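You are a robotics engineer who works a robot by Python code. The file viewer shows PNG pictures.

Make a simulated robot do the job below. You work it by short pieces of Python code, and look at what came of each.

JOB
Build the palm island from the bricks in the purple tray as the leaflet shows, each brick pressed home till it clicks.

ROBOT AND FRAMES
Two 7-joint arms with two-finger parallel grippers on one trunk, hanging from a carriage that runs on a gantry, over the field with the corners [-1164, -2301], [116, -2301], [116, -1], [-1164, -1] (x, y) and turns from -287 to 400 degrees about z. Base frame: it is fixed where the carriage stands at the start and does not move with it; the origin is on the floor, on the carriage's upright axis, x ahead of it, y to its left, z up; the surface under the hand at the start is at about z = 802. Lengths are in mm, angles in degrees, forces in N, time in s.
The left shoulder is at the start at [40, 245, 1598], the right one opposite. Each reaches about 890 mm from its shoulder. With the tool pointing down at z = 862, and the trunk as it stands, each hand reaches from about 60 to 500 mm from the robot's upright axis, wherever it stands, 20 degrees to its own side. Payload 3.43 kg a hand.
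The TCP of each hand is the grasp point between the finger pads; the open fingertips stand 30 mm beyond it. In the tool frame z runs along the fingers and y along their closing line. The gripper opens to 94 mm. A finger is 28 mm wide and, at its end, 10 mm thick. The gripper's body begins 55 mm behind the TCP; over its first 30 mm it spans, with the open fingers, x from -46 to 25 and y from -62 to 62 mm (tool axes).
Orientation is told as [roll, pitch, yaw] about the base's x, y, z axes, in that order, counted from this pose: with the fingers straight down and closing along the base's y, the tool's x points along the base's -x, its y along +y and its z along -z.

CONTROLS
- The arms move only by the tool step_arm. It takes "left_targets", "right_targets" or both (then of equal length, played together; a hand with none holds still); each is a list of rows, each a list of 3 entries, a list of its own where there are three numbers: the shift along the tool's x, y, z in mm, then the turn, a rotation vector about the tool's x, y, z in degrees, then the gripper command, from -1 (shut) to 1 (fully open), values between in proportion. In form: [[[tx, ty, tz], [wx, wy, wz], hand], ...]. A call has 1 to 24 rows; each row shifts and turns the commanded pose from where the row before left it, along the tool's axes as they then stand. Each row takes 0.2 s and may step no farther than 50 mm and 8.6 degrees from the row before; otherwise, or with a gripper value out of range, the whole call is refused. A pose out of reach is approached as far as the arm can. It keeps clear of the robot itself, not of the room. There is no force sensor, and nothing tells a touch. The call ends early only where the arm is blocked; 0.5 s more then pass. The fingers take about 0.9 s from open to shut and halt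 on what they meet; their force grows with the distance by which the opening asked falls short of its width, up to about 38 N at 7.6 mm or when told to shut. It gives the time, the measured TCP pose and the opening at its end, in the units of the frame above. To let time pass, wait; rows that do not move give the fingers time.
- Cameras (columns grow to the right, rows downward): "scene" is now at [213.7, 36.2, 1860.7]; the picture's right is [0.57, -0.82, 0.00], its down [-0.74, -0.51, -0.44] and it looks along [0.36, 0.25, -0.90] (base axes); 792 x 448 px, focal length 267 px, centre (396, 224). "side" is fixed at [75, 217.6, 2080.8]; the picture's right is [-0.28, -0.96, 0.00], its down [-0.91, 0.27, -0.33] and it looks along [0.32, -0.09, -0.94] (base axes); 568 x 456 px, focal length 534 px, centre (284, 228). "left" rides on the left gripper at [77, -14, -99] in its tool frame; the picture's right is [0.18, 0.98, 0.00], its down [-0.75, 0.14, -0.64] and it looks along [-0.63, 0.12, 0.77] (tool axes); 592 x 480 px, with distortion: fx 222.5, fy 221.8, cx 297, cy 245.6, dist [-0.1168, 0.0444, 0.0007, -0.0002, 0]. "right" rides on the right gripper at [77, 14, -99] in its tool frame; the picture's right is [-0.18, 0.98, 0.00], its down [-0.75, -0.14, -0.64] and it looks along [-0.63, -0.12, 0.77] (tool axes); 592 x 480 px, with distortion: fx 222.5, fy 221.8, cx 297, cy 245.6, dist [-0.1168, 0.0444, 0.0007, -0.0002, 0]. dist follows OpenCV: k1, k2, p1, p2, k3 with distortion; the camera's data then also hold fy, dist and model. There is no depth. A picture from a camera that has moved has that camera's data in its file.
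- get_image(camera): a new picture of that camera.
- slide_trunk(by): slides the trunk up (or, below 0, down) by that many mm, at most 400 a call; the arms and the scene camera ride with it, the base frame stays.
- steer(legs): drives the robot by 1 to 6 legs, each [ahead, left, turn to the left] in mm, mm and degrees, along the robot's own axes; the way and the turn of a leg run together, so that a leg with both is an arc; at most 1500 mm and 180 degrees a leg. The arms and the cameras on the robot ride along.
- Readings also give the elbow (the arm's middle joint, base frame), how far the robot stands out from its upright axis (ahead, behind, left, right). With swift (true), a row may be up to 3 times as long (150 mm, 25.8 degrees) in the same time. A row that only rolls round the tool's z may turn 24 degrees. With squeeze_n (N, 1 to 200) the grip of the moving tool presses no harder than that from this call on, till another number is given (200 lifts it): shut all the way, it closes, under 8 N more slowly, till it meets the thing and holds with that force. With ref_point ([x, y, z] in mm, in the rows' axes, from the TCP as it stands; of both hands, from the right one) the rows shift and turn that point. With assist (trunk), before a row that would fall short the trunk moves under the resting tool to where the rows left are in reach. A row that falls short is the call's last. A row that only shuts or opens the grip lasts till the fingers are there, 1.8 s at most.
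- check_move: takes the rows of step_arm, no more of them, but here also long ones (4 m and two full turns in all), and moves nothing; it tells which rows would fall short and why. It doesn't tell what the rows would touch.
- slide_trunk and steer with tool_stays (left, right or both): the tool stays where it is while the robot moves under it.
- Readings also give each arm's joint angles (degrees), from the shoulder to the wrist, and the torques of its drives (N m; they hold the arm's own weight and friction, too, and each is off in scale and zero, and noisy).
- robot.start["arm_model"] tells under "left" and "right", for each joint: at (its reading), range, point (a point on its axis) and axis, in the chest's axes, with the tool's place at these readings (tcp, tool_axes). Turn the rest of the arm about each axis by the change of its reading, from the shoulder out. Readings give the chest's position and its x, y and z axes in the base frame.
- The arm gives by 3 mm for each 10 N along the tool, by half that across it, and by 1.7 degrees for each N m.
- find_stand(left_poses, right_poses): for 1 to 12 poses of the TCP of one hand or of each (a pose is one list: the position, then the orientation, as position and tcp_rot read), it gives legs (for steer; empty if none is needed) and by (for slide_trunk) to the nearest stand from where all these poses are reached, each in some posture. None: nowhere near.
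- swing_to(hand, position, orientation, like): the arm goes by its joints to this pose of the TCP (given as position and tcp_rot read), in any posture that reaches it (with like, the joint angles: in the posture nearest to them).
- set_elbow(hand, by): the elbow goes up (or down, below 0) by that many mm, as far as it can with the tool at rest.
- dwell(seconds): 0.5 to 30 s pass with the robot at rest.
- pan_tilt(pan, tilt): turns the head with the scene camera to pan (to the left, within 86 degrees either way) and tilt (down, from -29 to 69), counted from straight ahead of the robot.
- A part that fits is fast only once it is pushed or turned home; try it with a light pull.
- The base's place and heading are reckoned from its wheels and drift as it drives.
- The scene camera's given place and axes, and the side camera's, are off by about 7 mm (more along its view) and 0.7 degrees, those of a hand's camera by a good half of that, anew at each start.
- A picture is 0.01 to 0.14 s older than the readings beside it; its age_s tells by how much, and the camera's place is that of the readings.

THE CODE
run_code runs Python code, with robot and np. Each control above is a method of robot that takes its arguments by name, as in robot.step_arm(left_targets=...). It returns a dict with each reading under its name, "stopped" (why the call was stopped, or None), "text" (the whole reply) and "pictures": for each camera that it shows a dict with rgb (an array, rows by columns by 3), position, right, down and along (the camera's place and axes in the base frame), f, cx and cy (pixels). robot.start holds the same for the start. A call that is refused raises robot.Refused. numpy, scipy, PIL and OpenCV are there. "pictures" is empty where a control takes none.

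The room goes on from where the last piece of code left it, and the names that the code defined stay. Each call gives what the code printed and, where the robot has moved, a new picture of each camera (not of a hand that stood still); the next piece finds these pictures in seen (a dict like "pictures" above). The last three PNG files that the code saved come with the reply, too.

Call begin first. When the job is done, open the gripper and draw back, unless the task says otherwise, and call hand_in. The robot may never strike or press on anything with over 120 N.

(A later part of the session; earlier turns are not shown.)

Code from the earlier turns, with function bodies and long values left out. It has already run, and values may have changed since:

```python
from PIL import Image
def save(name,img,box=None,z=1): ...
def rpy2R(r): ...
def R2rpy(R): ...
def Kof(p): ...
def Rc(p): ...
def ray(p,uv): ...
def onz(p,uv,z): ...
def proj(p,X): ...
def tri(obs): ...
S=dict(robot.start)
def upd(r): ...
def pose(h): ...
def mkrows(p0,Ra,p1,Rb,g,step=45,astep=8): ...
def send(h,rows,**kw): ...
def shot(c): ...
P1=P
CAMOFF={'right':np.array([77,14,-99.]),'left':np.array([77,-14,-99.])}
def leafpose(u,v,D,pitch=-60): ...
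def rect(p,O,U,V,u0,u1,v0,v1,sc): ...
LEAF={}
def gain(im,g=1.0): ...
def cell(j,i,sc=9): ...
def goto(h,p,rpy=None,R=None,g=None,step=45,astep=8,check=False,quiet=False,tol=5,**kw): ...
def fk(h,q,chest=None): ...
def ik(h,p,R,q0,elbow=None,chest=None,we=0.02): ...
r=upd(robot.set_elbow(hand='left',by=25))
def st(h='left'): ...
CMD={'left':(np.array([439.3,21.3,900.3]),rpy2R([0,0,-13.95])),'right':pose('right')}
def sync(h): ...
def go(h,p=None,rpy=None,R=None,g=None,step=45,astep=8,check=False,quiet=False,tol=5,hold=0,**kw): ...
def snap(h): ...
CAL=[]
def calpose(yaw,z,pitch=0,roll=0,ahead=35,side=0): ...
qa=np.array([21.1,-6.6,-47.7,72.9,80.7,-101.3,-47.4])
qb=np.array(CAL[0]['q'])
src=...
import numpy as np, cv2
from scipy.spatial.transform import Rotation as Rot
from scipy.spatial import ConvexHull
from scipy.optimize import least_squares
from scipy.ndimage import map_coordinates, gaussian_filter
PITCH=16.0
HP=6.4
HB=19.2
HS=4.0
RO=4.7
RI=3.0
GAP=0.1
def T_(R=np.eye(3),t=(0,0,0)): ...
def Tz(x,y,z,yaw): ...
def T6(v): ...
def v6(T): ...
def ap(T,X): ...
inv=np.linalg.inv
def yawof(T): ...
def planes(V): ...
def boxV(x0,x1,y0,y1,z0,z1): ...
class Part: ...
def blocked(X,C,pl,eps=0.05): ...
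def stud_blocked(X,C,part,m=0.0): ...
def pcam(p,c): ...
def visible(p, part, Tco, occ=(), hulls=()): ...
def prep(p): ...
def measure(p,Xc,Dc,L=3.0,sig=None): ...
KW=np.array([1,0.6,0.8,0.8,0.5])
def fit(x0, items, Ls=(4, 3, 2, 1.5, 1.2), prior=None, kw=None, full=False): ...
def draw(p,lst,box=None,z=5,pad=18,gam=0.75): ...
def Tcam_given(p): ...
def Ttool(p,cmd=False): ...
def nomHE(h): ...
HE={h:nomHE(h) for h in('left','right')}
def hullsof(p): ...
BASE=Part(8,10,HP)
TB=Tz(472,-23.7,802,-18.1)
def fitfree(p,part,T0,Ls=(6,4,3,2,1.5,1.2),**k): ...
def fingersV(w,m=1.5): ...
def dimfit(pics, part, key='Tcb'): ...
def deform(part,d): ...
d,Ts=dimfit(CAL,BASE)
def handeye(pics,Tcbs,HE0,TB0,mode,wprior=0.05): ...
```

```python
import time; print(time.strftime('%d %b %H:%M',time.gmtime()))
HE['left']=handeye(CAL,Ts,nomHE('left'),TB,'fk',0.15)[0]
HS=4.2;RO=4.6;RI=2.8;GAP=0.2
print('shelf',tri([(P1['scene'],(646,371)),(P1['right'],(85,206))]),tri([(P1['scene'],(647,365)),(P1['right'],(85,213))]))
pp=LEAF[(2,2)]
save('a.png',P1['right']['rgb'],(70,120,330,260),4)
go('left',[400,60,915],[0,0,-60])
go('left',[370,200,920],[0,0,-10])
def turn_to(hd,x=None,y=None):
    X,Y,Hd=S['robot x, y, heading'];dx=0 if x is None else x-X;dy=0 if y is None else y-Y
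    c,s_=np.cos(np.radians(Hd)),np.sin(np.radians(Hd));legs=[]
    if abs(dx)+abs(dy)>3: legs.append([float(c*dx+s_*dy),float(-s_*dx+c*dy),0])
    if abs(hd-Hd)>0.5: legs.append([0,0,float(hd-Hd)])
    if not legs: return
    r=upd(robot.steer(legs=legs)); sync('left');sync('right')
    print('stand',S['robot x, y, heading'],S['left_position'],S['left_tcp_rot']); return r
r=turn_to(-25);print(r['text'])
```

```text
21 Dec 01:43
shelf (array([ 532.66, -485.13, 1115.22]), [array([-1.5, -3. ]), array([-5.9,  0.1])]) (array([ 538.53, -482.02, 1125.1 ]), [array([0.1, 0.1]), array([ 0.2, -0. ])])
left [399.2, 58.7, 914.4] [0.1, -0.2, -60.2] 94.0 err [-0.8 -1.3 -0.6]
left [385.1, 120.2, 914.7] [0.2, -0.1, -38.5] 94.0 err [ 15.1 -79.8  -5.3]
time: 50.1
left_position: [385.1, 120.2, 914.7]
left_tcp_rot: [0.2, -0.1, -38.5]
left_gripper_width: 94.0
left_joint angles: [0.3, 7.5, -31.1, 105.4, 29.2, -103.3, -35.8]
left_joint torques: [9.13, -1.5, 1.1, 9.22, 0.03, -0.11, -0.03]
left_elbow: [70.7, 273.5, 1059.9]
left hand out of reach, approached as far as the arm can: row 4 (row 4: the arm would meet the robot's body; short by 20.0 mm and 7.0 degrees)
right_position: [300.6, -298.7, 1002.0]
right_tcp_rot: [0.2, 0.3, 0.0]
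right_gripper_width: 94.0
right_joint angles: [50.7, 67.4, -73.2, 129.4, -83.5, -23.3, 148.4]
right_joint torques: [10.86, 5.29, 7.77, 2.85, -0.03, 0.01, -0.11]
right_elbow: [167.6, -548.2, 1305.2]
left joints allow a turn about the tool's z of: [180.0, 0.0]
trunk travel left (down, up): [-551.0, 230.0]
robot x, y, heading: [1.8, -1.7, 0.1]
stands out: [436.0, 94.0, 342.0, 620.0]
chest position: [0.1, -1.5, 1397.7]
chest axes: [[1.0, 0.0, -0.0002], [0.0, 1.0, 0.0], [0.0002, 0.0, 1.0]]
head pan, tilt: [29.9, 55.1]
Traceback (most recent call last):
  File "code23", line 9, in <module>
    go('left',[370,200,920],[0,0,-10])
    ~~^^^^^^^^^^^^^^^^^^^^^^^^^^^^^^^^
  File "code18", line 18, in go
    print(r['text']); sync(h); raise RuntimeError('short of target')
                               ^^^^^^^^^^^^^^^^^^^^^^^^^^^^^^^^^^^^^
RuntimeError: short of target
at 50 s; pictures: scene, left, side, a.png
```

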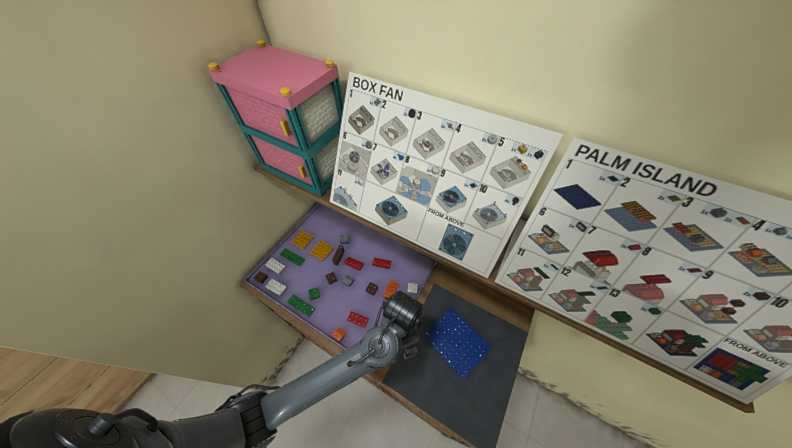

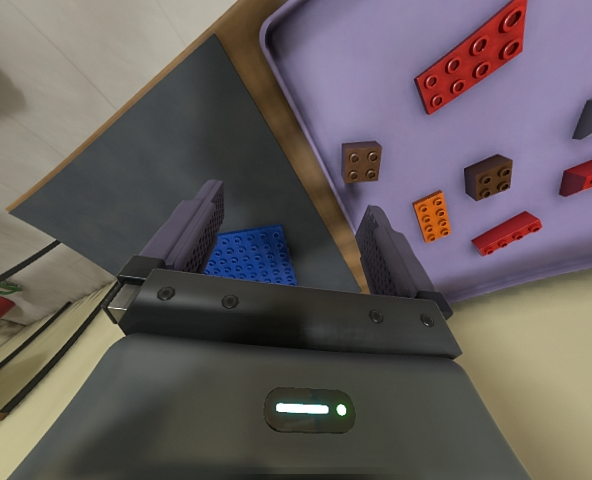

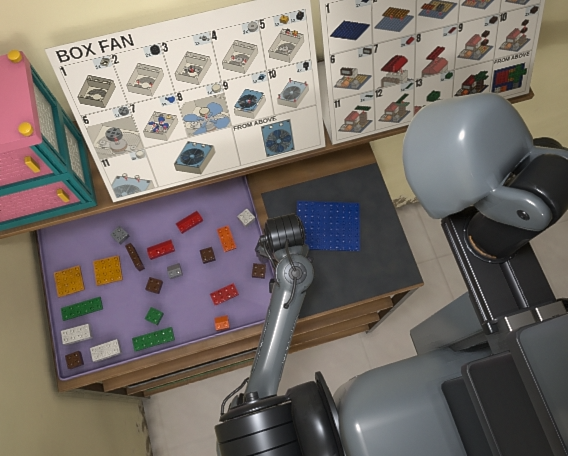

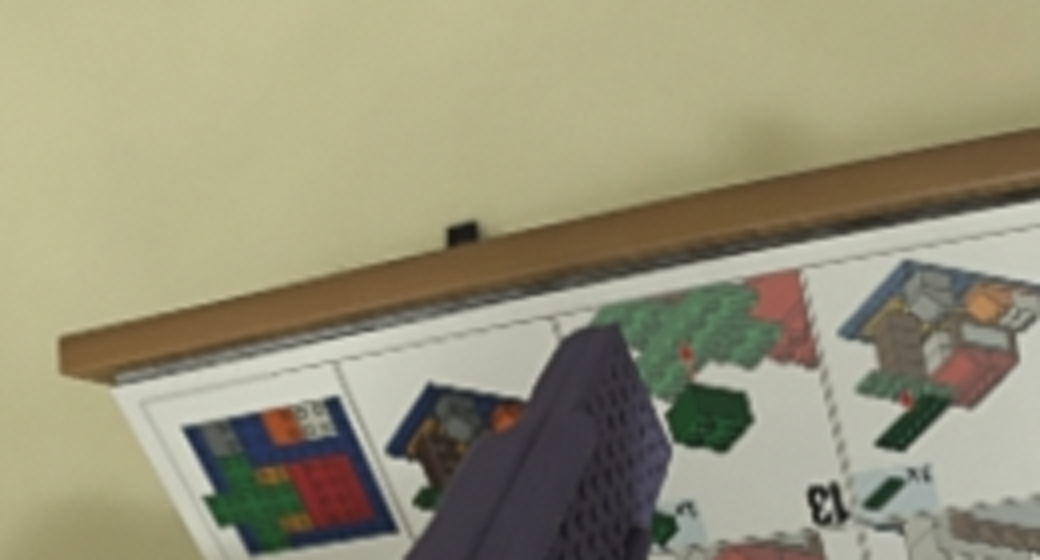

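```python
def turn_to(hd,x=None,y=None,stay=None):
    X,Y,Hd=S['robot x, y, heading'];dx=0 if x is None else x-X;dy=0 if y is None else y-Y
    c,s_=np.cos(np.radians(Hd)),np.sin(np.radians(Hd));legs=[]
    if abs(dx)+abs(dy)>3: legs.append([float(c*dx+s_*dy),float(-s_*dx+c*dy),0])
    if abs(hd-Hd)>0.5: legs.append([0,0,float(hd-Hd)])
    if not legs: return
    r=upd(robot.steer(legs=legs,**({'tool_stays':stay} if stay else {}))); sync('left');sync('right')
    print('stand',S['robot x, y, heading'],S['left_position'],S['left_tcp_rot']); return r
def trunk(z,stay='left'):
    d=z-S['chest position'][2]
    if abs(d)<4: return
    r=upd(robot.slide_trunk(by=float(d),**({'tool_stays':stay} if stay else {})));sync('left');sync('right')
    print('trunk',S['chest position'],S['left_position'],S['left_joint angles']); return r
trunk(1490)
r=turn_to(0,x=70,stay='left');print(r['text'])
```

```text
trunk [0.1, -1.2, 1488.3] [385.3, 120.3, 914.2] [-2.8, 0.2, -24.8, 90.7, 28.7, -87.6, -42.6]
stand [70.6, 2.1, 0.2] [384.6, 120.1, 915.1] [0.2, -0.1, -38.7]
time: 54.3
left_position: [384.6, 120.1, 915.1]
left_tcp_rot: [0.2, -0.1, -38.7]
left_gripper_width: 94.0
left_joint angles: [-11.9, 5.6, -30.1, 100.9, 31.3, -87.3, -39.3]
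left_joint torques: [5.3, -2.09, -0.04, 9.03, 0.04, -0.08, -0.03]
left_elbow: [62.8, 262.7, 1151.5]
right_position: [368.9, -300.0, 1093.3]
right_tcp_rot: [0.2, 0.3, 0.1]
right_gripper_width: 94.0
right_joint angles: [50.6, 67.4, -72.7, 129.6, -83.9, -23.1, 148.7]
right_joint torques: [10.63, 5.9, 7.95, 3.45, 0.09, 0.0, -0.09]
right_elbow: [235.2, -546.8, 1399.6]
trunk travel left (down, up): [-642.0, 139.0]
robot x, y, heading: [70.6, 2.1, 0.2]
stands out: [393.0, 94.0, 330.0, 620.0]
chest position: [66.9, -1.8, 1488.2]
chest axes: [[1.0, 0.0, -0.0002], [0.0, 1.0, 0.0], [0.0002, 0.0, 1.0]]
head pan, tilt: [29.9, 55.1]
at 54 s; pictures: scene, right, side
```

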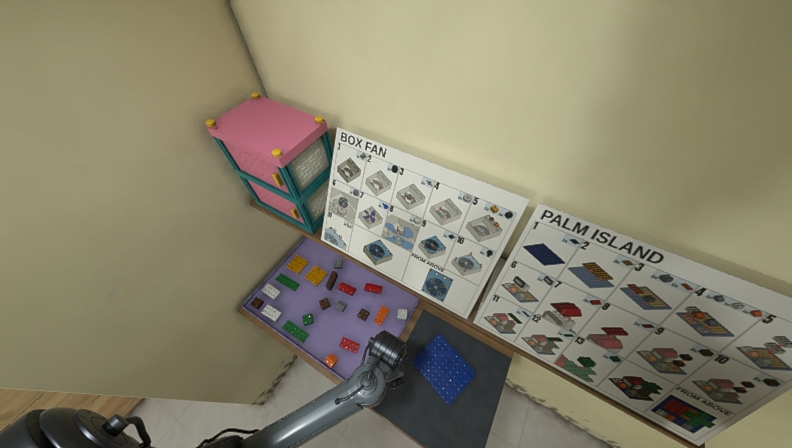

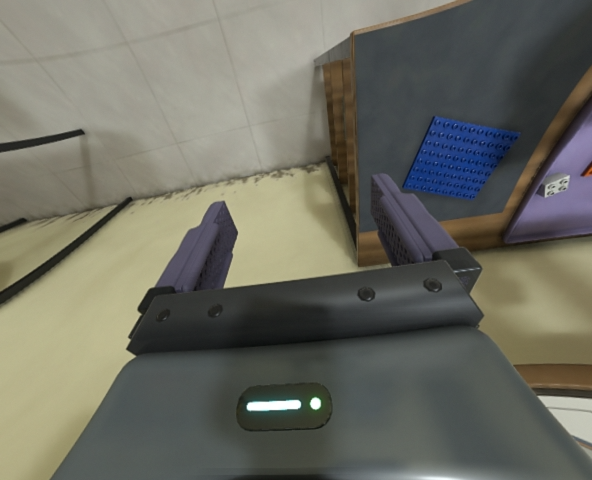

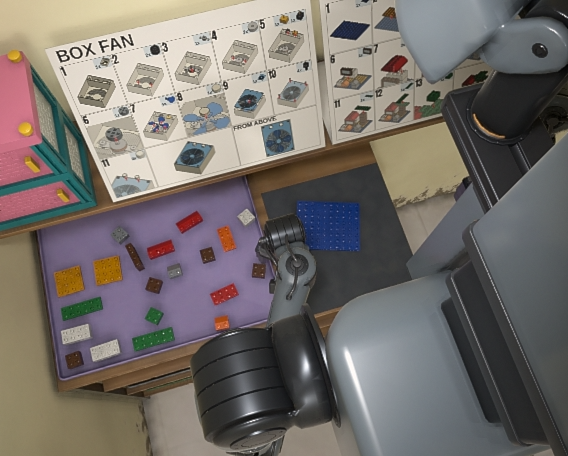

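```python
BASE=Part(8,10,4.4)
TB=Tz(474,-22,801.7,-18.1)
CAL2=[]
for p,a in [([430,-10,890],[0,0,-18]),([435,-15,895],[0,-18,-18]),([435,-10,895],[15,-5,-18]),([435,-15,895],[-15,-5,-18]),([435,0,885],[0,0,25]),([440,20,885],[0,0,72]),([440,0,915],[0,0,72]),([440,-10,860],[0,0,72]),([435,-15,880],[0,0,10]),([435,-30,880],[0,0,-60]),([440,-50,880],[0,0,-108]),([440,-15,880],[0,0,-18])]:
    go('left',p,a,hold=1); q=snap('left');CAL2.append(q)
    q['Tcb'],info=fitfree(q,BASE,inv(Ttool(q)@HE['left'])@TB)
    print('   ',v6(Ttool(q)@HE['left']@q['Tcb']),info['inl'],info['n'],q['q'])
```

```text
left [430.5, -9.6, 890.7] [0.0, 0.0, -18.0] 94.0 err [0.5 0.4 0.7]
    [473.2  -21.46 801.75  -0.17   0.04 -18.09] 0.94 1141 [2.1, -9.3, -39.0, 75.5, 40.3, -80.8, -18.3]
left [437.2, -14.5, 896.2] [0.1, -18.1, -18.0] 94.0 err [2.2 0.5 1.2]
    [474.58 -21.5  802.17  -0.18  -0.02 -18.06] 0.92 1352 [-7.9, -7.9, -36.8, 84.9, 34.9, -60.9, -17.4]
left [434.8, -9.2, 895.0] [15.2, -5.2, -18.0] 94.0 err [-0.2  0.8  0. ]
    [473.33 -21.7  801.29  -0.15  -0.16 -18.1 ] 0.93 1202 [10.4, -7.4, -59.7, 67.1, 62.9, -79.4, -19.7]
left [436.0, -13.8, 895.6] [-15.1, -5.0, -18.0] 94.0 err [1.  1.2 0.6]
    [472.89 -21.2  801.23  -0.09   0.08 -18.  ] 0.94 1232 [-4.2, -10.2, -17.2, 82.5, -18.4, -76.4, 15.7]
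left [435.8, 0.8, 885.9] [0.1, -0.3, 25.2] 94.0 err [0.8 0.8 0.9]
    [473.89 -21.75 801.85   0.01  -0.18 -18.01] 0.89 1239 [2.3, -4.3, -37.7, 78.1, 16.4, -82.2, 46.8]
left [440.5, 20.4, 886.2] [0.0, 0.1, 72.1] 94.0 err [0.5 0.4 1.2]
    [473.59 -21.8  802.01   0.11  -0.17 -17.99] 0.96 1193 [1.1, -7.4, -34.4, 77.5, 34.9, -80.9, 72.2]
left [440.7, 0.5, 916.3] [0.0, 0.1, 72.0] 94.0 err [0.7 0.5 1.3]
    [474.   -22.22 802.4    0.09  -0.14 -17.91] 0.95 1342 [3.3, -6.1, -40.4, 80.6, 38.7, -86.2, 74.0]
left [440.5, -10.4, 860.8] [0.0, 0.1, 72.0] 94.0 err [ 0.5 -0.4  0.8]
    [473.27 -21.91 801.55   0.05  -0.27 -17.89] 0.96 1157 [3.8, -8.2, -35.8, 69.9, 19.2, -77.1, 89.6]
left [435.9, -15.5, 880.5] [-0.1, 0.1, 10.0] 94.0 err [ 0.9 -0.5  0.5]
    [473.21 -22.47 801.21  -0.06  -0.08 -18.08] 0.91 1055 [5.5, -2.8, -37.8, 75.5, -8.8, -81.4, 56.5]
left [435.5, -29.1, 880.2] [-0.3, -0.2, -59.9] 94.0 err [0.5 0.9 0.2]
    [473.16 -21.01 801.07   0.02   0.08 -17.98] 0.93 1304 [14.1, -1.1, -41.9, 69.1, -42.3, -76.9, 22.9]
left [440.4, -49.9, 881.6] [0.0, 0.1, -108.1] 94.0 err [0.4 0.1 1.6]
    [473.74 -21.69 802.33   0.07  -0.12 -17.99] 0.94 1310 [24.9, -1.8, -53.4, 60.3, -56.6, -67.5, -2.7]
left [440.3, -15.4, 880.3] [0.2, 0.0, -17.7] 94.0 err [ 0.3 -0.4  0.3]
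    [473.31 -22.77 801.38   0.02  -0.05 -18.03] 0.95 1149 [8.3, -1.7, -37.8, 73.7, -22.6, -80.6, 42.3]
at 75 s; pictures: scene, left, side
```

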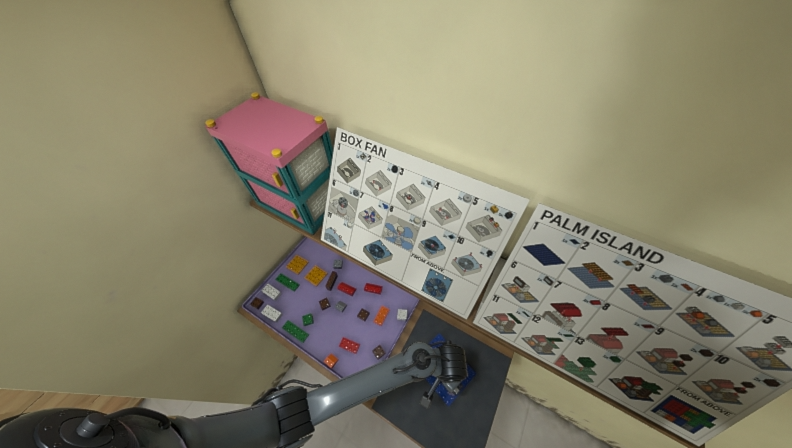

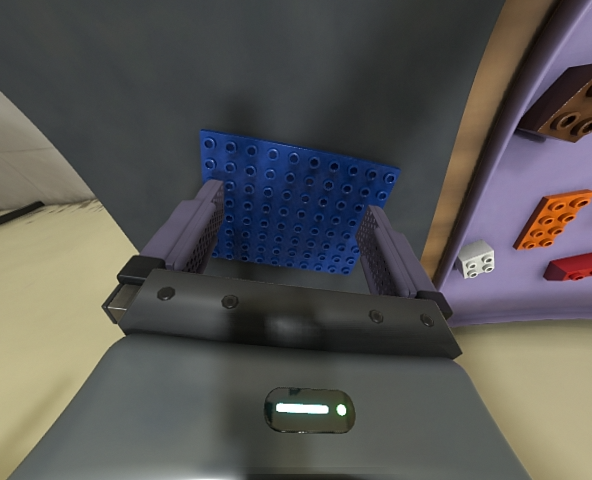

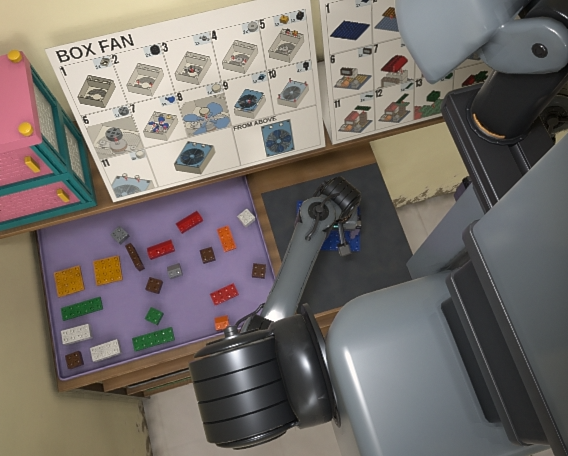

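```python
d,Ts2=dimfit(CAL2,BASE)
for mode in('cmd','read','cam','fk'):
    H,B,res=handeye(CAL2,[p['Tcb'] for p in CAL2],nomHE('left'),TB,mode,0.1);print(mode,v6(H),v6(B),'rms',res.std(0))
Hs=[handeye(CAL2,[p['Tcb'] for p in CAL2],nomHE('left'),TB,m,0.1) for m in('read','cam','fk')]
HE['left']=T6(np.mean([v6(h[0]) for h in Hs],0));TB=T6(np.mean([v6(h[1]) for h in Hs],0));print(v6(HE['left']),v6(TB))
def vistool(q):
    T,info=fitfree(q,BASE,inv(Ttool(q)@HE['left'])@TB,Ls=(3,2,1.5,1.2));return TB@inv(T)@inv(HE['left'])
go('left',[455,-15,870],[0,0,-18],hold=1)
def rep(tag):
    q=snap('left');T=vistool(q);print(tag,'vis-cmd',T[:3,3]-q['cp'],R2rpy(T[:3,:3])-R2rpy(q['cR']),'read-cmd',q['tcp']-q['cp'],q['q'])
rep('0')
upd(robot.dwell(seconds=1));rep('dwell')
for dd in ([0.5,0,0],[0.5,0,0],[0,0.5,0],[0,0.5,0],[-1,0,0],[0,-1,0],[0,0,-3],[0,0,-3],[0,0,-3],[0.3,0.3,0],[0,0,-5],[0,0,10]):
    go('left',CMD['left'][0]+dd,hold=2,quiet=True);rep(dd)
```

```text
[-0.04  0.    0.   -0.02 -0.74] 394.9045684978374
[-0.04  0.   -0.   -0.02 -0.76] 390.53337263203014
[-0.04  0.   -0.   -0.02 -0.76] 390.6622028635062
cmd [ 77.42 -12.42 -99.27 -33.37 -27.67  76.09] [472.84 -22.38 801.04   0.     0.   -18.31] rms [0.39 0.3  0.2  0.16 0.15 0.12]
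read [ 77.34 -12.25 -99.95 -33.32 -27.7   76.22] [473.52 -22.08 802.45   0.     0.   -18.39] rms [0.4  0.51 0.4  0.09 0.07 0.06]
cam [  77.37  -11.78 -100.49  -33.3   -27.75   76.29] [474.03 -21.51 803.47   0.     0.   -18.51] rms [0.45 0.4  0.44 0.09 0.05 0.06]
fk [  77.42  -12.37 -100.66  -33.34  -27.73   76.17] [474.52 -22.29 803.52   0.     0.   -18.35] rms [0.5  0.47 0.35 0.1  0.07 0.06]
[  77.38  -12.14 -100.37  -33.32  -27.72   76.23] [474.02 -21.96 803.15   0.     0.   -18.42]
left [454.2, -14.7, 871.5] [0.3, 0.0, -17.9] 94.0 err [-0.8  0.3  1.5]
0 vis-cmd [0.27 0.18 1.51] [ 0.07 -0.02  0.08] read-cmd [-0.8  0.3  1.5] [10.9, -2.7, -37.7, 68.8, -22.2, -78.3, 41.4]
dwell vis-cmd [0.44 0.24 1.6 ] [ 0.11 -0.01  0.09] read-cmd [-0.7  0.4  1.5] [10.9, -2.6, -37.7, 68.8, -22.2, -78.3, 41.4]
[0.5, 0, 0] vis-cmd [ 1.48 -0.1   1.64] [ 0.13 -0.04  0.09] read-cmd [1.5 0.4 1.3] [11.1, -2.8, -37.7, 68.5, -22.2, -78.2, 41.3]
[0.5, 0, 0] vis-cmd [ 0.8  -0.16  1.59] [0.09 0.   0.09] read-cmd [0.9 0.3 1.2] [11.1, -2.8, -37.7, 68.5, -22.2, -78.2, 41.4]
[0, 0.5, 0] vis-cmd [1.12 0.63 1.55] [ 0.12 -0.02  0.07] read-cmd [0.1 0.3 0.3] [11.0, -2.7, -37.5, 68.6, -22.3, -78.2, 41.3]
[0, 0.5, 0] vis-cmd [1.13 0.19 1.55] [ 0.13 -0.02  0.09] read-cmd [ 0.1 -0.1  0.3] [11.1, -2.7, -37.5, 68.6, -22.2, -78.2, 41.3]
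[-1, 0, 0] vis-cmd [ 1.26 -0.35  1.54] [ 0.13 -0.07  0.1 ] read-cmd [ 0.9 -1.3  0.7] [11.0, -2.6, -37.6, 68.7, -22.2, -78.2, 41.3]
[0, -1, 0] vis-cmd [1.25 0.78 1.52] [ 0.11 -0.08  0.08] read-cmd [ 0.9 -0.2  0.6] [11.0, -2.6, -37.6, 68.7, -22.2, -78.2, 41.3]
[0, 0, -3] vis-cmd [1.42 0.76 1.57] [ 0.1  -0.05  0.08] read-cmd [1.6 0.7 1.4] [11.2, -2.7, -37.9, 68.0, -22.0, -77.7, 41.3]
[0, 0, -3] vis-cmd [1.4  0.6  1.54] [ 0.13 -0.04  0.07] read-cmd [1.9 0.9 1.4] [11.4, -2.7, -38.1, 67.3, -21.7, -77.1, 41.3]
[0, 0, -3] vis-cmd [0.87 0.23 1.13] [ 0.08 -0.08  0.06] read-cmd [0.7 0.2 1.3] [11.6, -2.7, -38.5, 66.5, -21.4, -76.4, 41.3]
[0.3, 0.3, 0] vis-cmd [ 0.53 -0.04  1.16] [ 0.11 -0.06  0.09] read-cmd [0.4 0.  1.3] [11.6, -2.7, -38.5, 66.6, -21.4, -76.5, 41.3]
[0, 0, -5] vis-cmd [1.29 0.4  1.03] [ 0.15 -0.03  0.07] read-cmd [ 0.8 -0.2  2.2] [12.0, -2.8, -38.8, 65.2, -21.1, -75.5, 41.1]
[0, 0, 10] vis-cmd [1.58 0.5  1.39] [ 0.1  -0.07  0.09] read-cmd [1.8 0.4 0.8] [11.3, -2.7, -37.9, 67.7, -21.8, -77.4, 41.1]
at 86 s; pictures: scene, left, side
```

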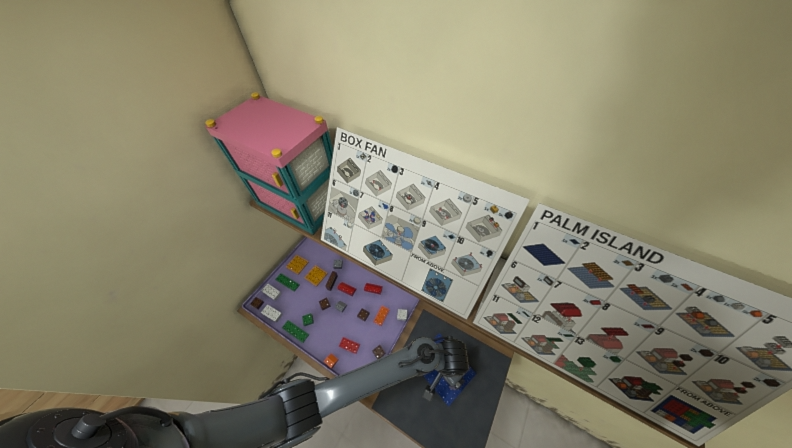

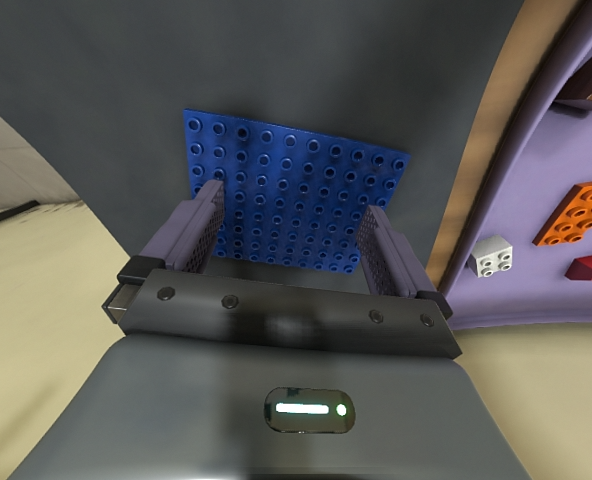

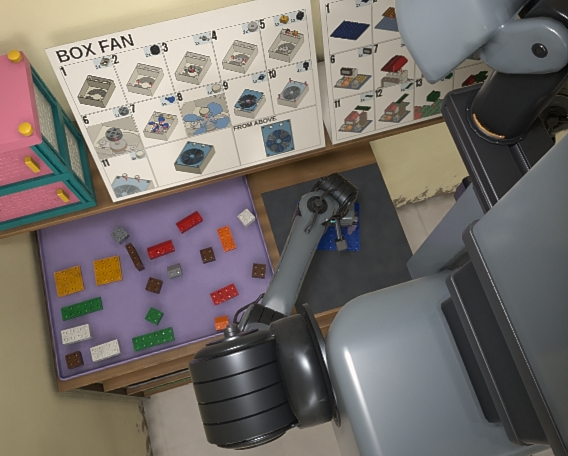

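```python
HE['left'][2,3]=-99.6; TB[2,3]-=0.8
SUR=[]
go('left',[420,60,915],[0,0,-10])
for p,a in [([420,200,915],[0,0,0]),([420,330,915],[0,0,0]),([420,460,915],[0,0,0]),([420,560,915],[0,0,0])]:
    go('left',p,a,hold=1); SUR.append(snap('left'));print(SUR[-1]['q'],S['left_elbow'])
def camof(q,T=None):
    T=(Ttool(q)@HE[q['hand']]) if T is None else T
    d=dict(q);d['position']=T[:3,3];d['right'],d['down'],d['along']=T[:3,0],T[:3,1],T[:3,2];return d
def top(q,z,x0,x1,y0,y1,sc): return rect(camof(q),np.array([0,0,z*1.]),np.array([0,-1.,0]),np.array([1.,0,0]),-y1,-y0,x0,x1,sc)
save('a.png',top(SUR[0],815,270,680,100,480,2.5));save('b.png',top(SUR[2],815,270,680,300,760,2.5))
```

```text
left [420.7, 61.1, 913.8] [0.2, -0.2, -10.2] 94.0 err [ 0.7  1.1 -1.2]
left [420.5, 200.4, 915.9] [0.1, 0.1, -0.1] 94.0 err [0.5 0.4 0.9]
[-11.2, 1.6, -2.5, 99.3, -29.0, -87.8, 31.6] [75.0, 255.2, 1150.5]
left [420.6, 332.7, 916.5] [0.1, 0.1, -0.1] 94.0 err [0.6 2.7 1.5]
[-8.8, -2.1, 21.9, 97.3, -36.7, -87.9, 14.6] [84.8, 243.8, 1150.7]
left [421.1, 460.7, 916.7] [0.1, 0.1, -0.1] 94.0 err [1.1 0.7 1.7]
[-0.1, 3.0, 40.7, 86.0, -46.8, -87.0, 5.9] [134.4, 282.6, 1148.7]
left [422.0, 558.7, 915.9] [0.1, 0.1, -0.1] 94.0 err [ 2.  -1.3  0.9]
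[5.7, 13.3, 47.1, 72.0, -47.3, -83.6, -1.3] [161.4, 346.0, 1167.9]
at 92 s; pictures: scene, left, side, a.png, b.png
```

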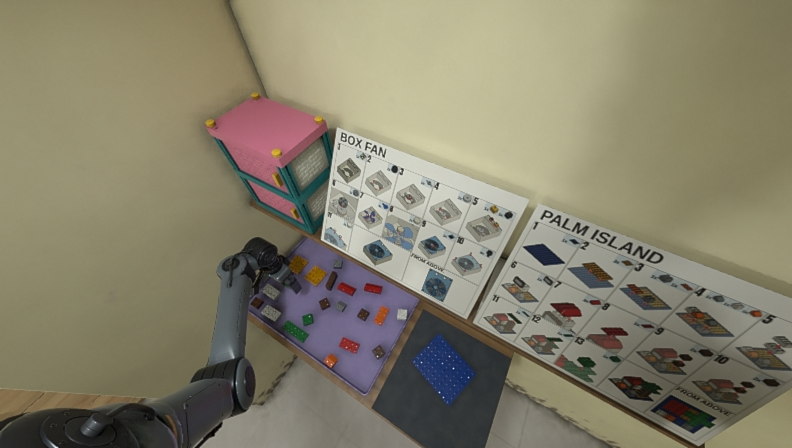

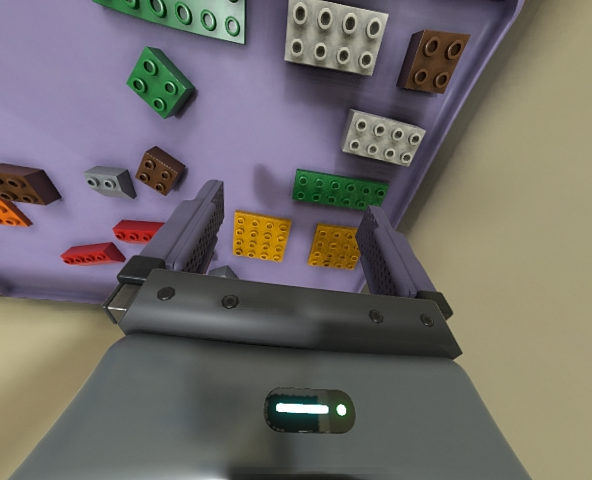

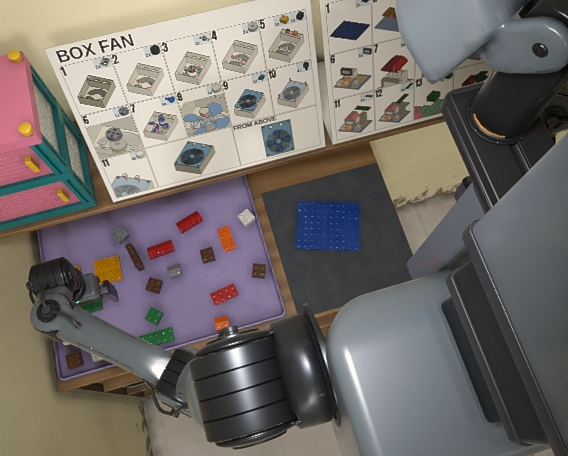

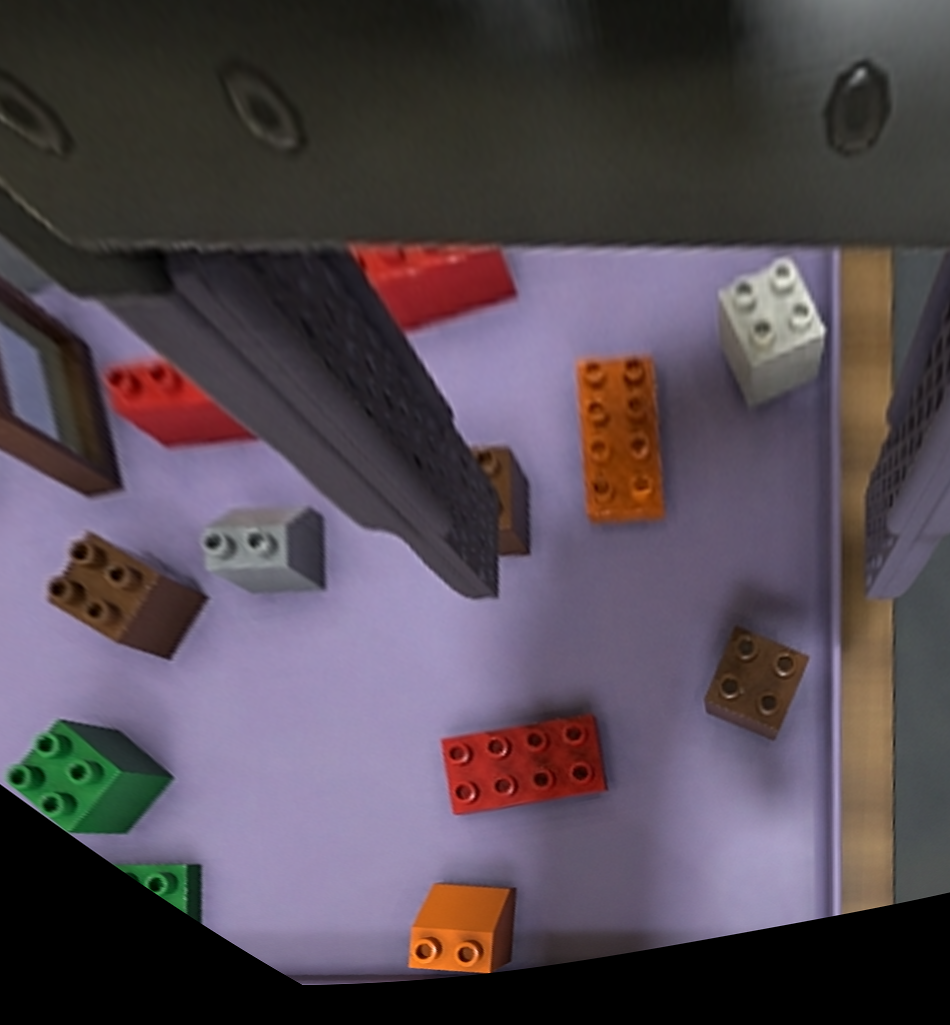

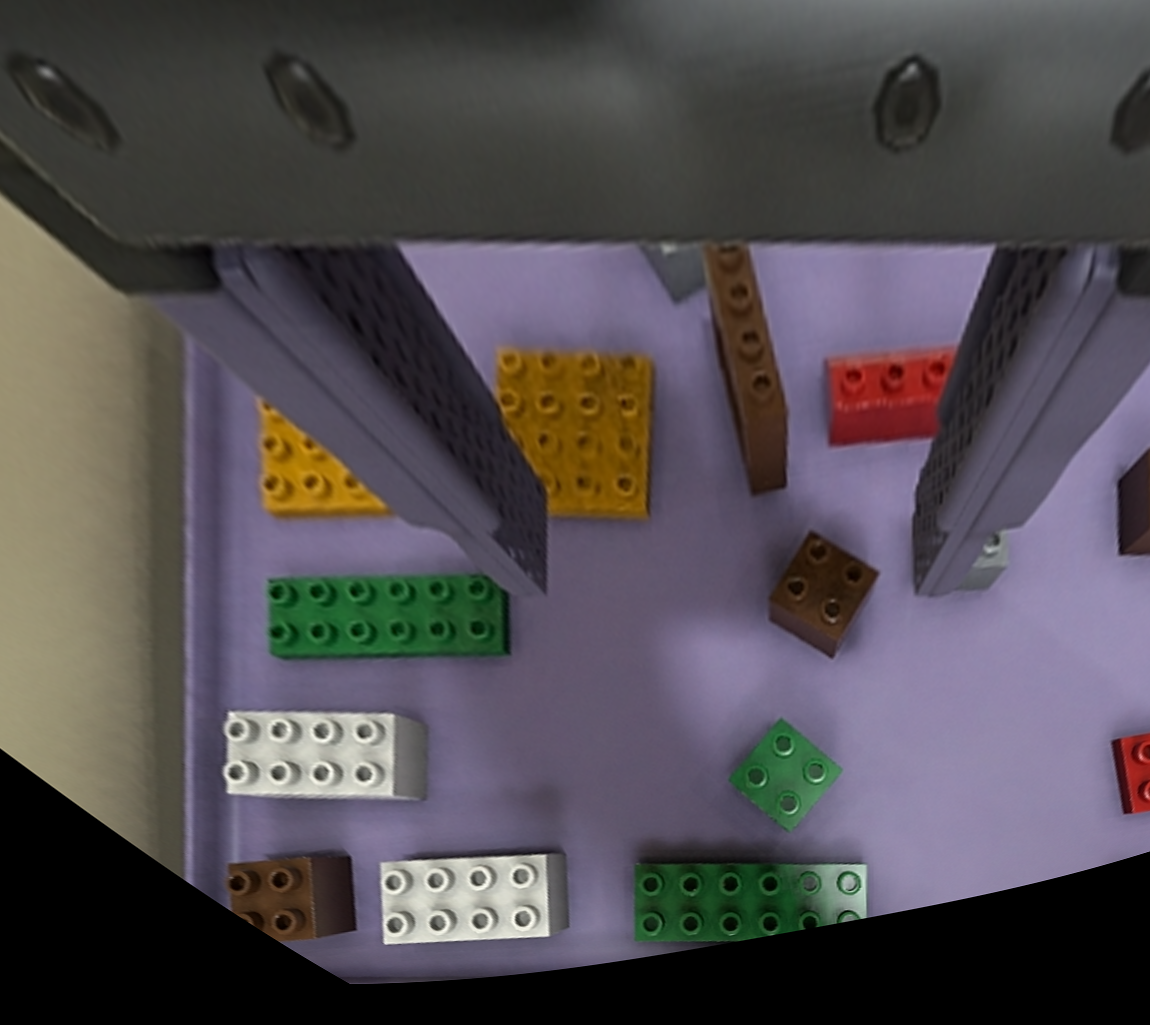

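```python
go('left',[420,520,905],[0,0,45])
for p,a in [([420,560,905],[0,0,90]),([350,560,905],[0,0,90]),([420,500,905],[0,0,30]),([500,520,895],[0,-28,0]),([500,370,895],[0,-28,0]),([500,220,895],[0,-28,0])]:
    go('left',p,a,hold=1); SUR.append(snap('left'));print(SUR[-1]['q'],S['left_elbow'],S['stands out'])
save('a.png',np.hstack([SUR[4]['rgb'][:320],SUR[5]['rgb'][:320]]),None,1.5);save('b.png',top(SUR[7],815,400,700,330,720,2.8));save('c.png',top(SUR[9],815,400,700,100,480,2.8))
```

```text
left [421.1, 520.6, 906.1] [-0.1, 0.1, 45.2] 94.0 err [1.1 0.6 1.1]
left [420.2, 561.2, 905.9] [-0.1, 0.1, 90.3] 94.0 err [0.2 1.2 0.9]
[6.7, 6.8, 45.2, 75.2, -2.2, -84.8, 46.8] [168.2, 307.9, 1158.7] [415.0, 94.0, 616.0, 620.0]
left [349.1, 559.1, 905.8] [-0.2, 0.1, 90.2] 94.0 err [-0.9 -0.9  0.8]
[0.6, 1.0, 53.4, 85.2, -5.0, -86.2, 41.7] [133.2, 277.8, 1149.4] [393.0, 94.0, 615.0, 620.0]
left [419.8, 500.5, 905.4] [0.1, -0.2, 29.8] 94.0 err [-0.2  0.5  0.4]
[1.2, 4.1, 42.0, 82.4, -27.4, -85.4, 14.9] [137.9, 289.1, 1151.6] [400.0, 94.0, 562.0, 620.0]
left [500.1, 518.8, 895.8] [-0.1, -28.1, 0.1] 94.0 err [ 0.1 -1.2  0.8]
[0.7, 11.2, 40.4, 72.0, -40.9, -49.0, -0.8] [135.4, 332.7, 1162.7] [459.0, 94.0, 583.0, 620.0]
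left [500.7, 369.4, 895.3] [-0.1, -28.1, 0.2] 94.0 err [ 0.7 -0.6  0.3]
[-9.1, -0.2, 23.5, 89.6, -22.9, -52.4, -0.5] [83.2, 256.0, 1152.8] [459.0, 94.0, 432.0, 620.0]
left [501.9, 219.3, 895.4] [-0.1, -28.1, 0.2] 94.0 err [ 1.9 -0.7  0.4]
[-13.3, -3.8, -1.7, 93.9, 6.6, -52.4, -6.2] [63.3, 223.7, 1152.8] [460.0, 94.0, 307.0, 620.0]
at 103 s; pictures: scene, left, side, a.png, b.png, c.png
```

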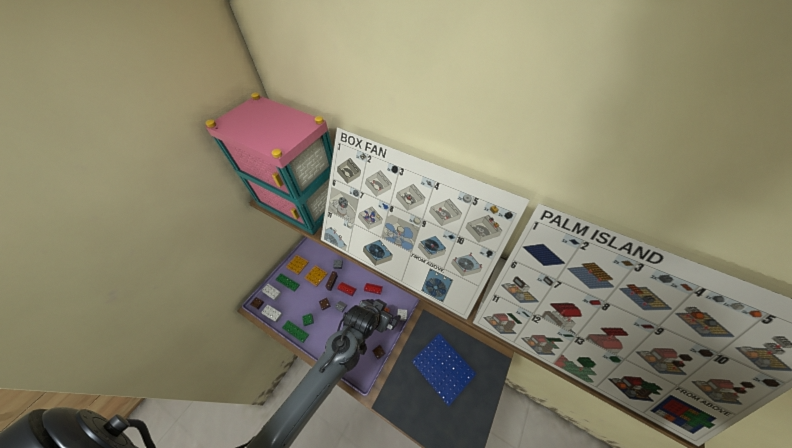

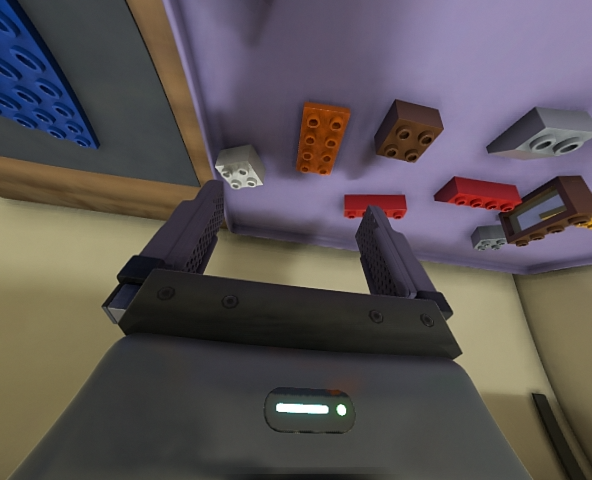

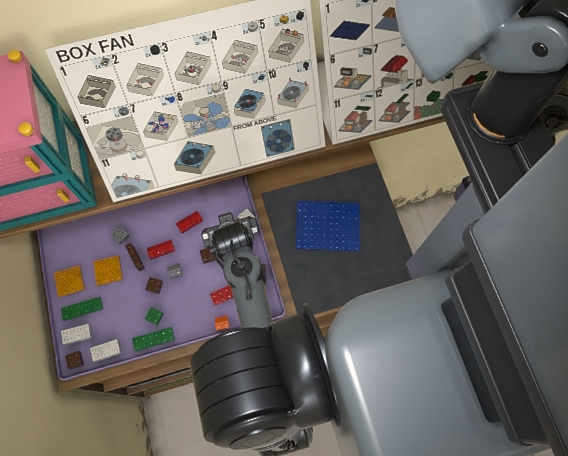

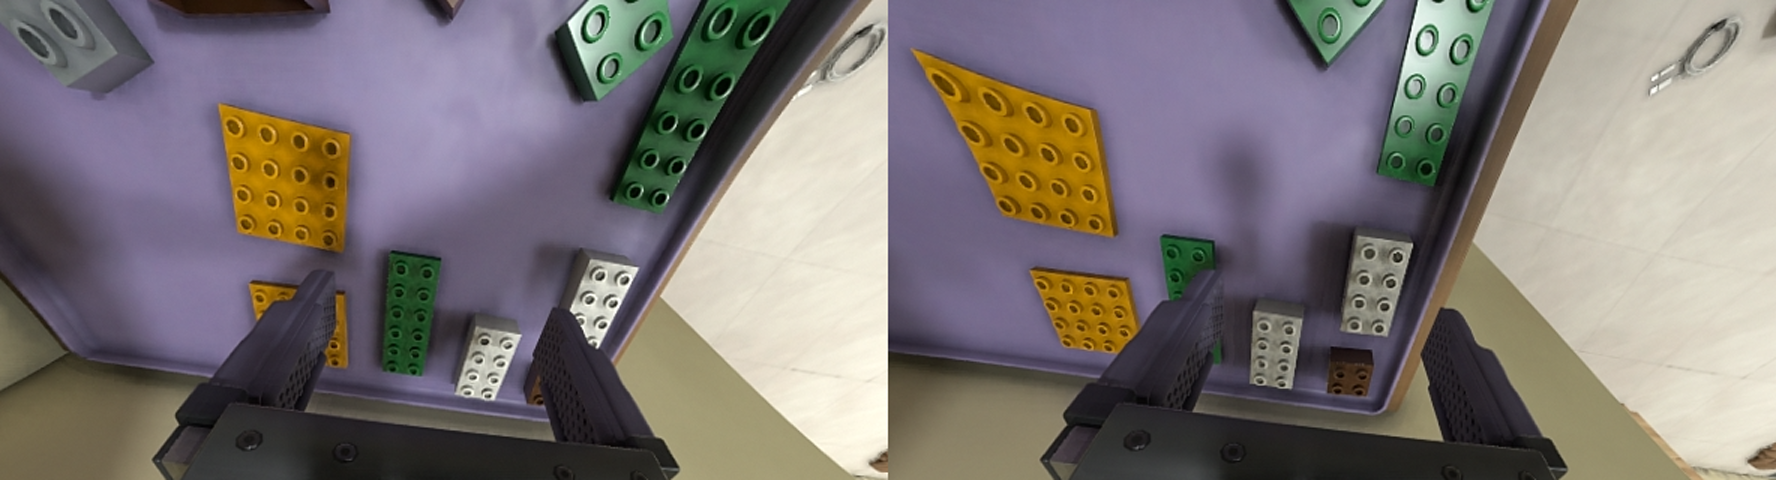

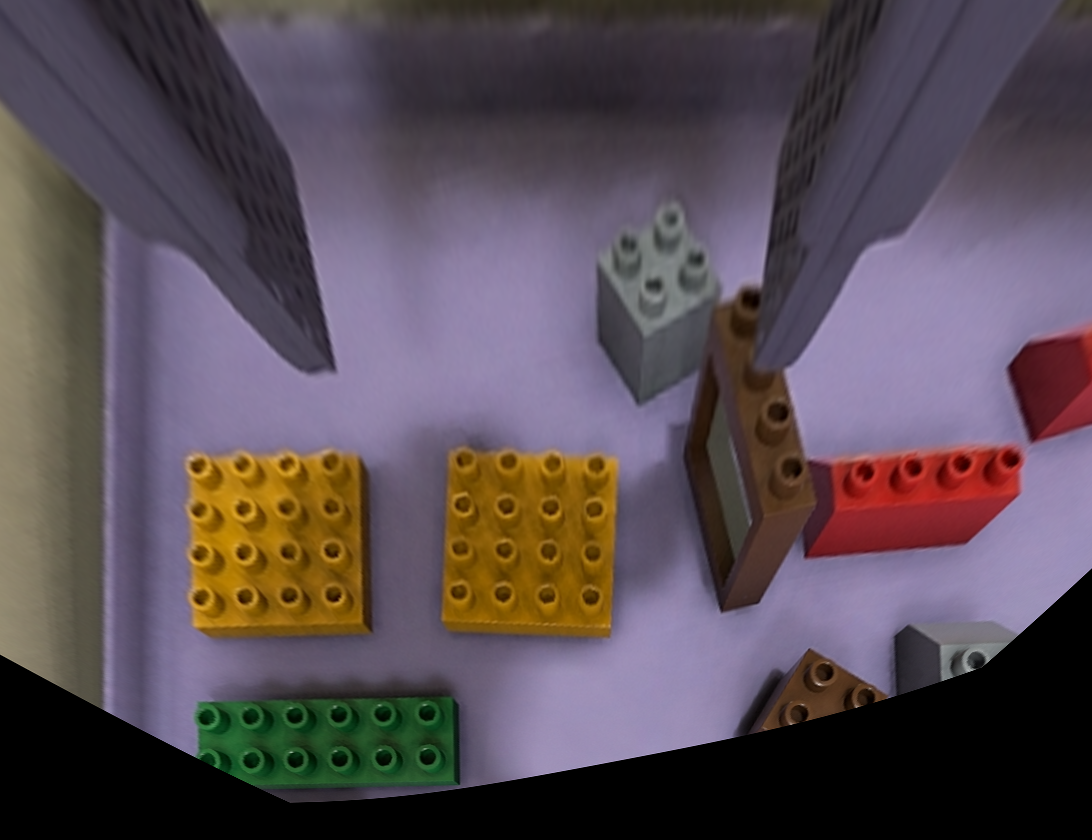

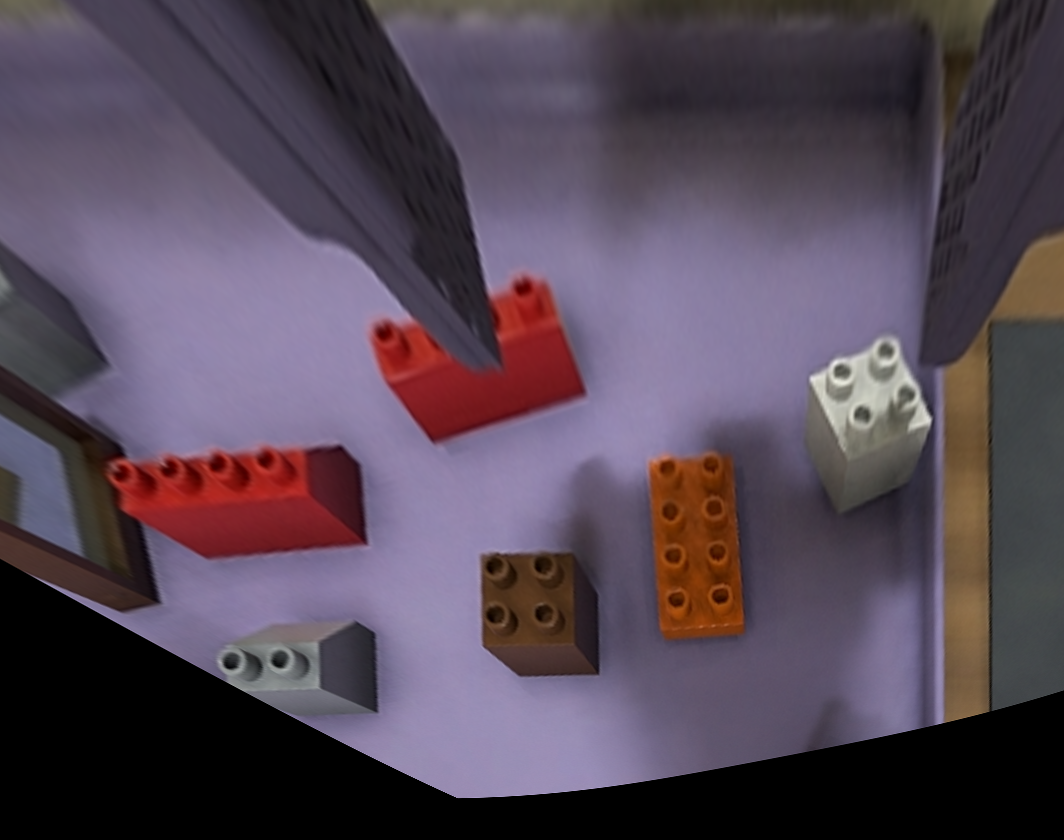

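```python
BASE=Part(8,10,4.8)
P0=robot.start['pictures']
print('wall floor',onz(P0['left'],[(378,108),(408,30)],0),onz(P0['scene'],[(0,250),(100,278),(200,305)],0))
print('wall floor2',onz(camof(SUR[4]),[(442,198),(585,318)],0),onz(camof(SUR[5]),[(392,163),(520,297)],0))
B22=Part(2,2,HB);B24=Part(2,4,HB);P44=Part(4,4,HP);P24=Part(2,4,HP);P26=Part(2,6,HP);S22=Part(2,2,HB,True);S24=Part(2,4,HB,True);WIN=Part(1,4,2*HB)
ZT=805.
OBJ={'y1':(P44,507,531,0),'y2':(P44,507,621,0),'op':(P24,504,231.6,93.8),'rp':(P24,374.4,270.4,8.9),'bA':(B22,408,177,-22),'w22':(B22,545,169,30),
'os':(S22,312,291,-2),'gs':(S22,461,368,0),'bB':(B22,474,281,1),'rs1':(S24,518,377,185),'rs2':(S24,565,302,197),'bC':(B22,444,430,-33),'g22':(B22,370,445.6,-43),
'gp1':(P26,319,459.6,0),'gp2':(P26,433.6,605,0),'wA':(B24,378,624,0),'wB':(B24,321,568,2),'bD':(B22,321,636,4),'win':(WIN,513,460,103),'gb':(B22,575,487,30)}
W={k:[v[0],Tz(v[1],v[2],ZT,v[3])] for k,v in OBJ.items()}
def Twc(q): return q['Twc'] if 'Twc' in q else Ttool(q)@HE[q['hand']]
def occs(q,name,Tcw,near=110):
    c=W[name][1][:3,3]
    return [(v[0],Tcw@v[1]) for k,v in W.items() if k!=name and np.linalg.norm(v[1][:3,3]-c)<near]
def fitobj(name,pics,Ls=(6,4,3,2,1.5),freez=False,store=True,**k):
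    part,T0=W[name];pre=[]
    for q in pics:
        Tcw=inv(Twc(q));pre.append((q,Tcw,occs(q,name,Tcw),hullsof(q)))
    mk=lambda x:T0@Tz(x[0],x[1],x[3] if freez else 0,x[2])
    x,info=fit(np.zeros(4 if freez else 3),lambda x:[(q,part,Tcw@mk(x),o,h) for q,Tcw,o,h in pre],Ls,**k)
    if store: W[name][1]=mk(x)
    return mk(x),info
def viewsof(name,pics,n=4):
    sc=[]
    for q in pics:
        Tcw=inv(Twc(q));part,T=W[name];v=visible(q,part,Tcw@T,occs(q,name,Tcw),hullsof(q));sc.append(v.sum()/np.linalg.norm((Tcw@T)[:3,3])**2)
    return [pics[i] for i in np.argsort(sc)[::-1][:n] if sc[i]>0]
for k in W:
    pics=viewsof(k,SUR)
    T,info=fitobj(k,pics); T2,i2=fitobj(k,pics,Ls=(2,1.5),freez=True,store=False)
    print(k,T[:3,3],round(yawof(T),1),info['inl'],info['n'],'z',round(T2[2,3],1),i2['inl'])
def showall(q,names=None,box=(0,0,592,320),z=2.5):
    Tcw=inv(Twc(q));return draw(q,[(W[k][0],Tcw@W[k][1],occs(q,k,Tcw),hullsof(q)) for k in (names or W)],box=box,z=z)
save('a.png',showall(SUR[3]));save('b.png',showall(SUR[8]));save('c.png',showall(SUR[0]))
```

```text
wall floor [[261.32 689.89   0.  ]
 [-30.82 698.79   0.  ]] [[-878.6  2832.86    0.  ]
 [-575.24 2023.31    0.  ]
 [-294.42 1290.52    0.  ]]
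wall floor2 [[ -405.16   852.65     0.  ]
 [-2356.15  1658.76     0.  ]] [[ -130.15   738.35     0.  ]
 [-1651.03  1508.91     0.  ]]
y1 [509.83 532.66 805.  ] -2.0 0.51 1405 z 803.6 0.57
y2 [508.48 623.5  805.  ] -0.4 0.49 1139 z 805.7 0.5
op [506.78 232.43 805.  ] 94.1 0.54 694 z 805.1 0.54
rp [375.43 271.47 805.  ] 8.9 0.52 550 z 805.5 0.52
bA [405.8  178.03 805.  ] -22.9 0.6 249 z 803.2 0.72
w22 [545.71 172.03 805.  ] 24.9 0.6 388 z 804.1 0.69
os [310.83 294.06 805.  ] -0.4 0.58 112 z 804.7 0.8
gs [460.54 370.67 805.  ] 2.2 0.44 198 z 805.4 0.46
bB [474.6  280.28 805.  ] -1.0 0.39 206 z 805.5 0.42
rs1 [516.51 377.17 805.  ] -177.3 0.42 260 z 804.8 0.47
rs2 [564.84 301.71 805.  ] -161.9 0.57 297 z 805.0 0.59
bC [443.58 429.62 805.  ] -31.0 0.53 366 z 804.1 0.54
g22 [369.14 446.13 805.  ] -40.7 0.59 605 z 804.2 0.58
gp1 [318.48 459.61 805.  ] -0.1 0.61 1136 z 804.2 0.63
gp2 [435.84 607.52 805.  ] 0.5 0.58 1217 z 805.1 0.6
wA [377.23 626.28 805.  ] -1.0 0.59 1101 z 804.8 0.59
wB [321.64 567.41 805.  ] 2.8 0.6 1015 z 803.3 0.72
bD [321.32 640.07 805.  ] 5.0 0.53 544 z 803.5 0.61
win [514.15 459.9  805.  ] 103.1 0.43 318 z 805.7 0.49
gb [575.89 486.58 805.  ] 31.8 0.45 187 z 805.5 0.44
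at 103 s; pictures: a.png, b.png, c.png
```

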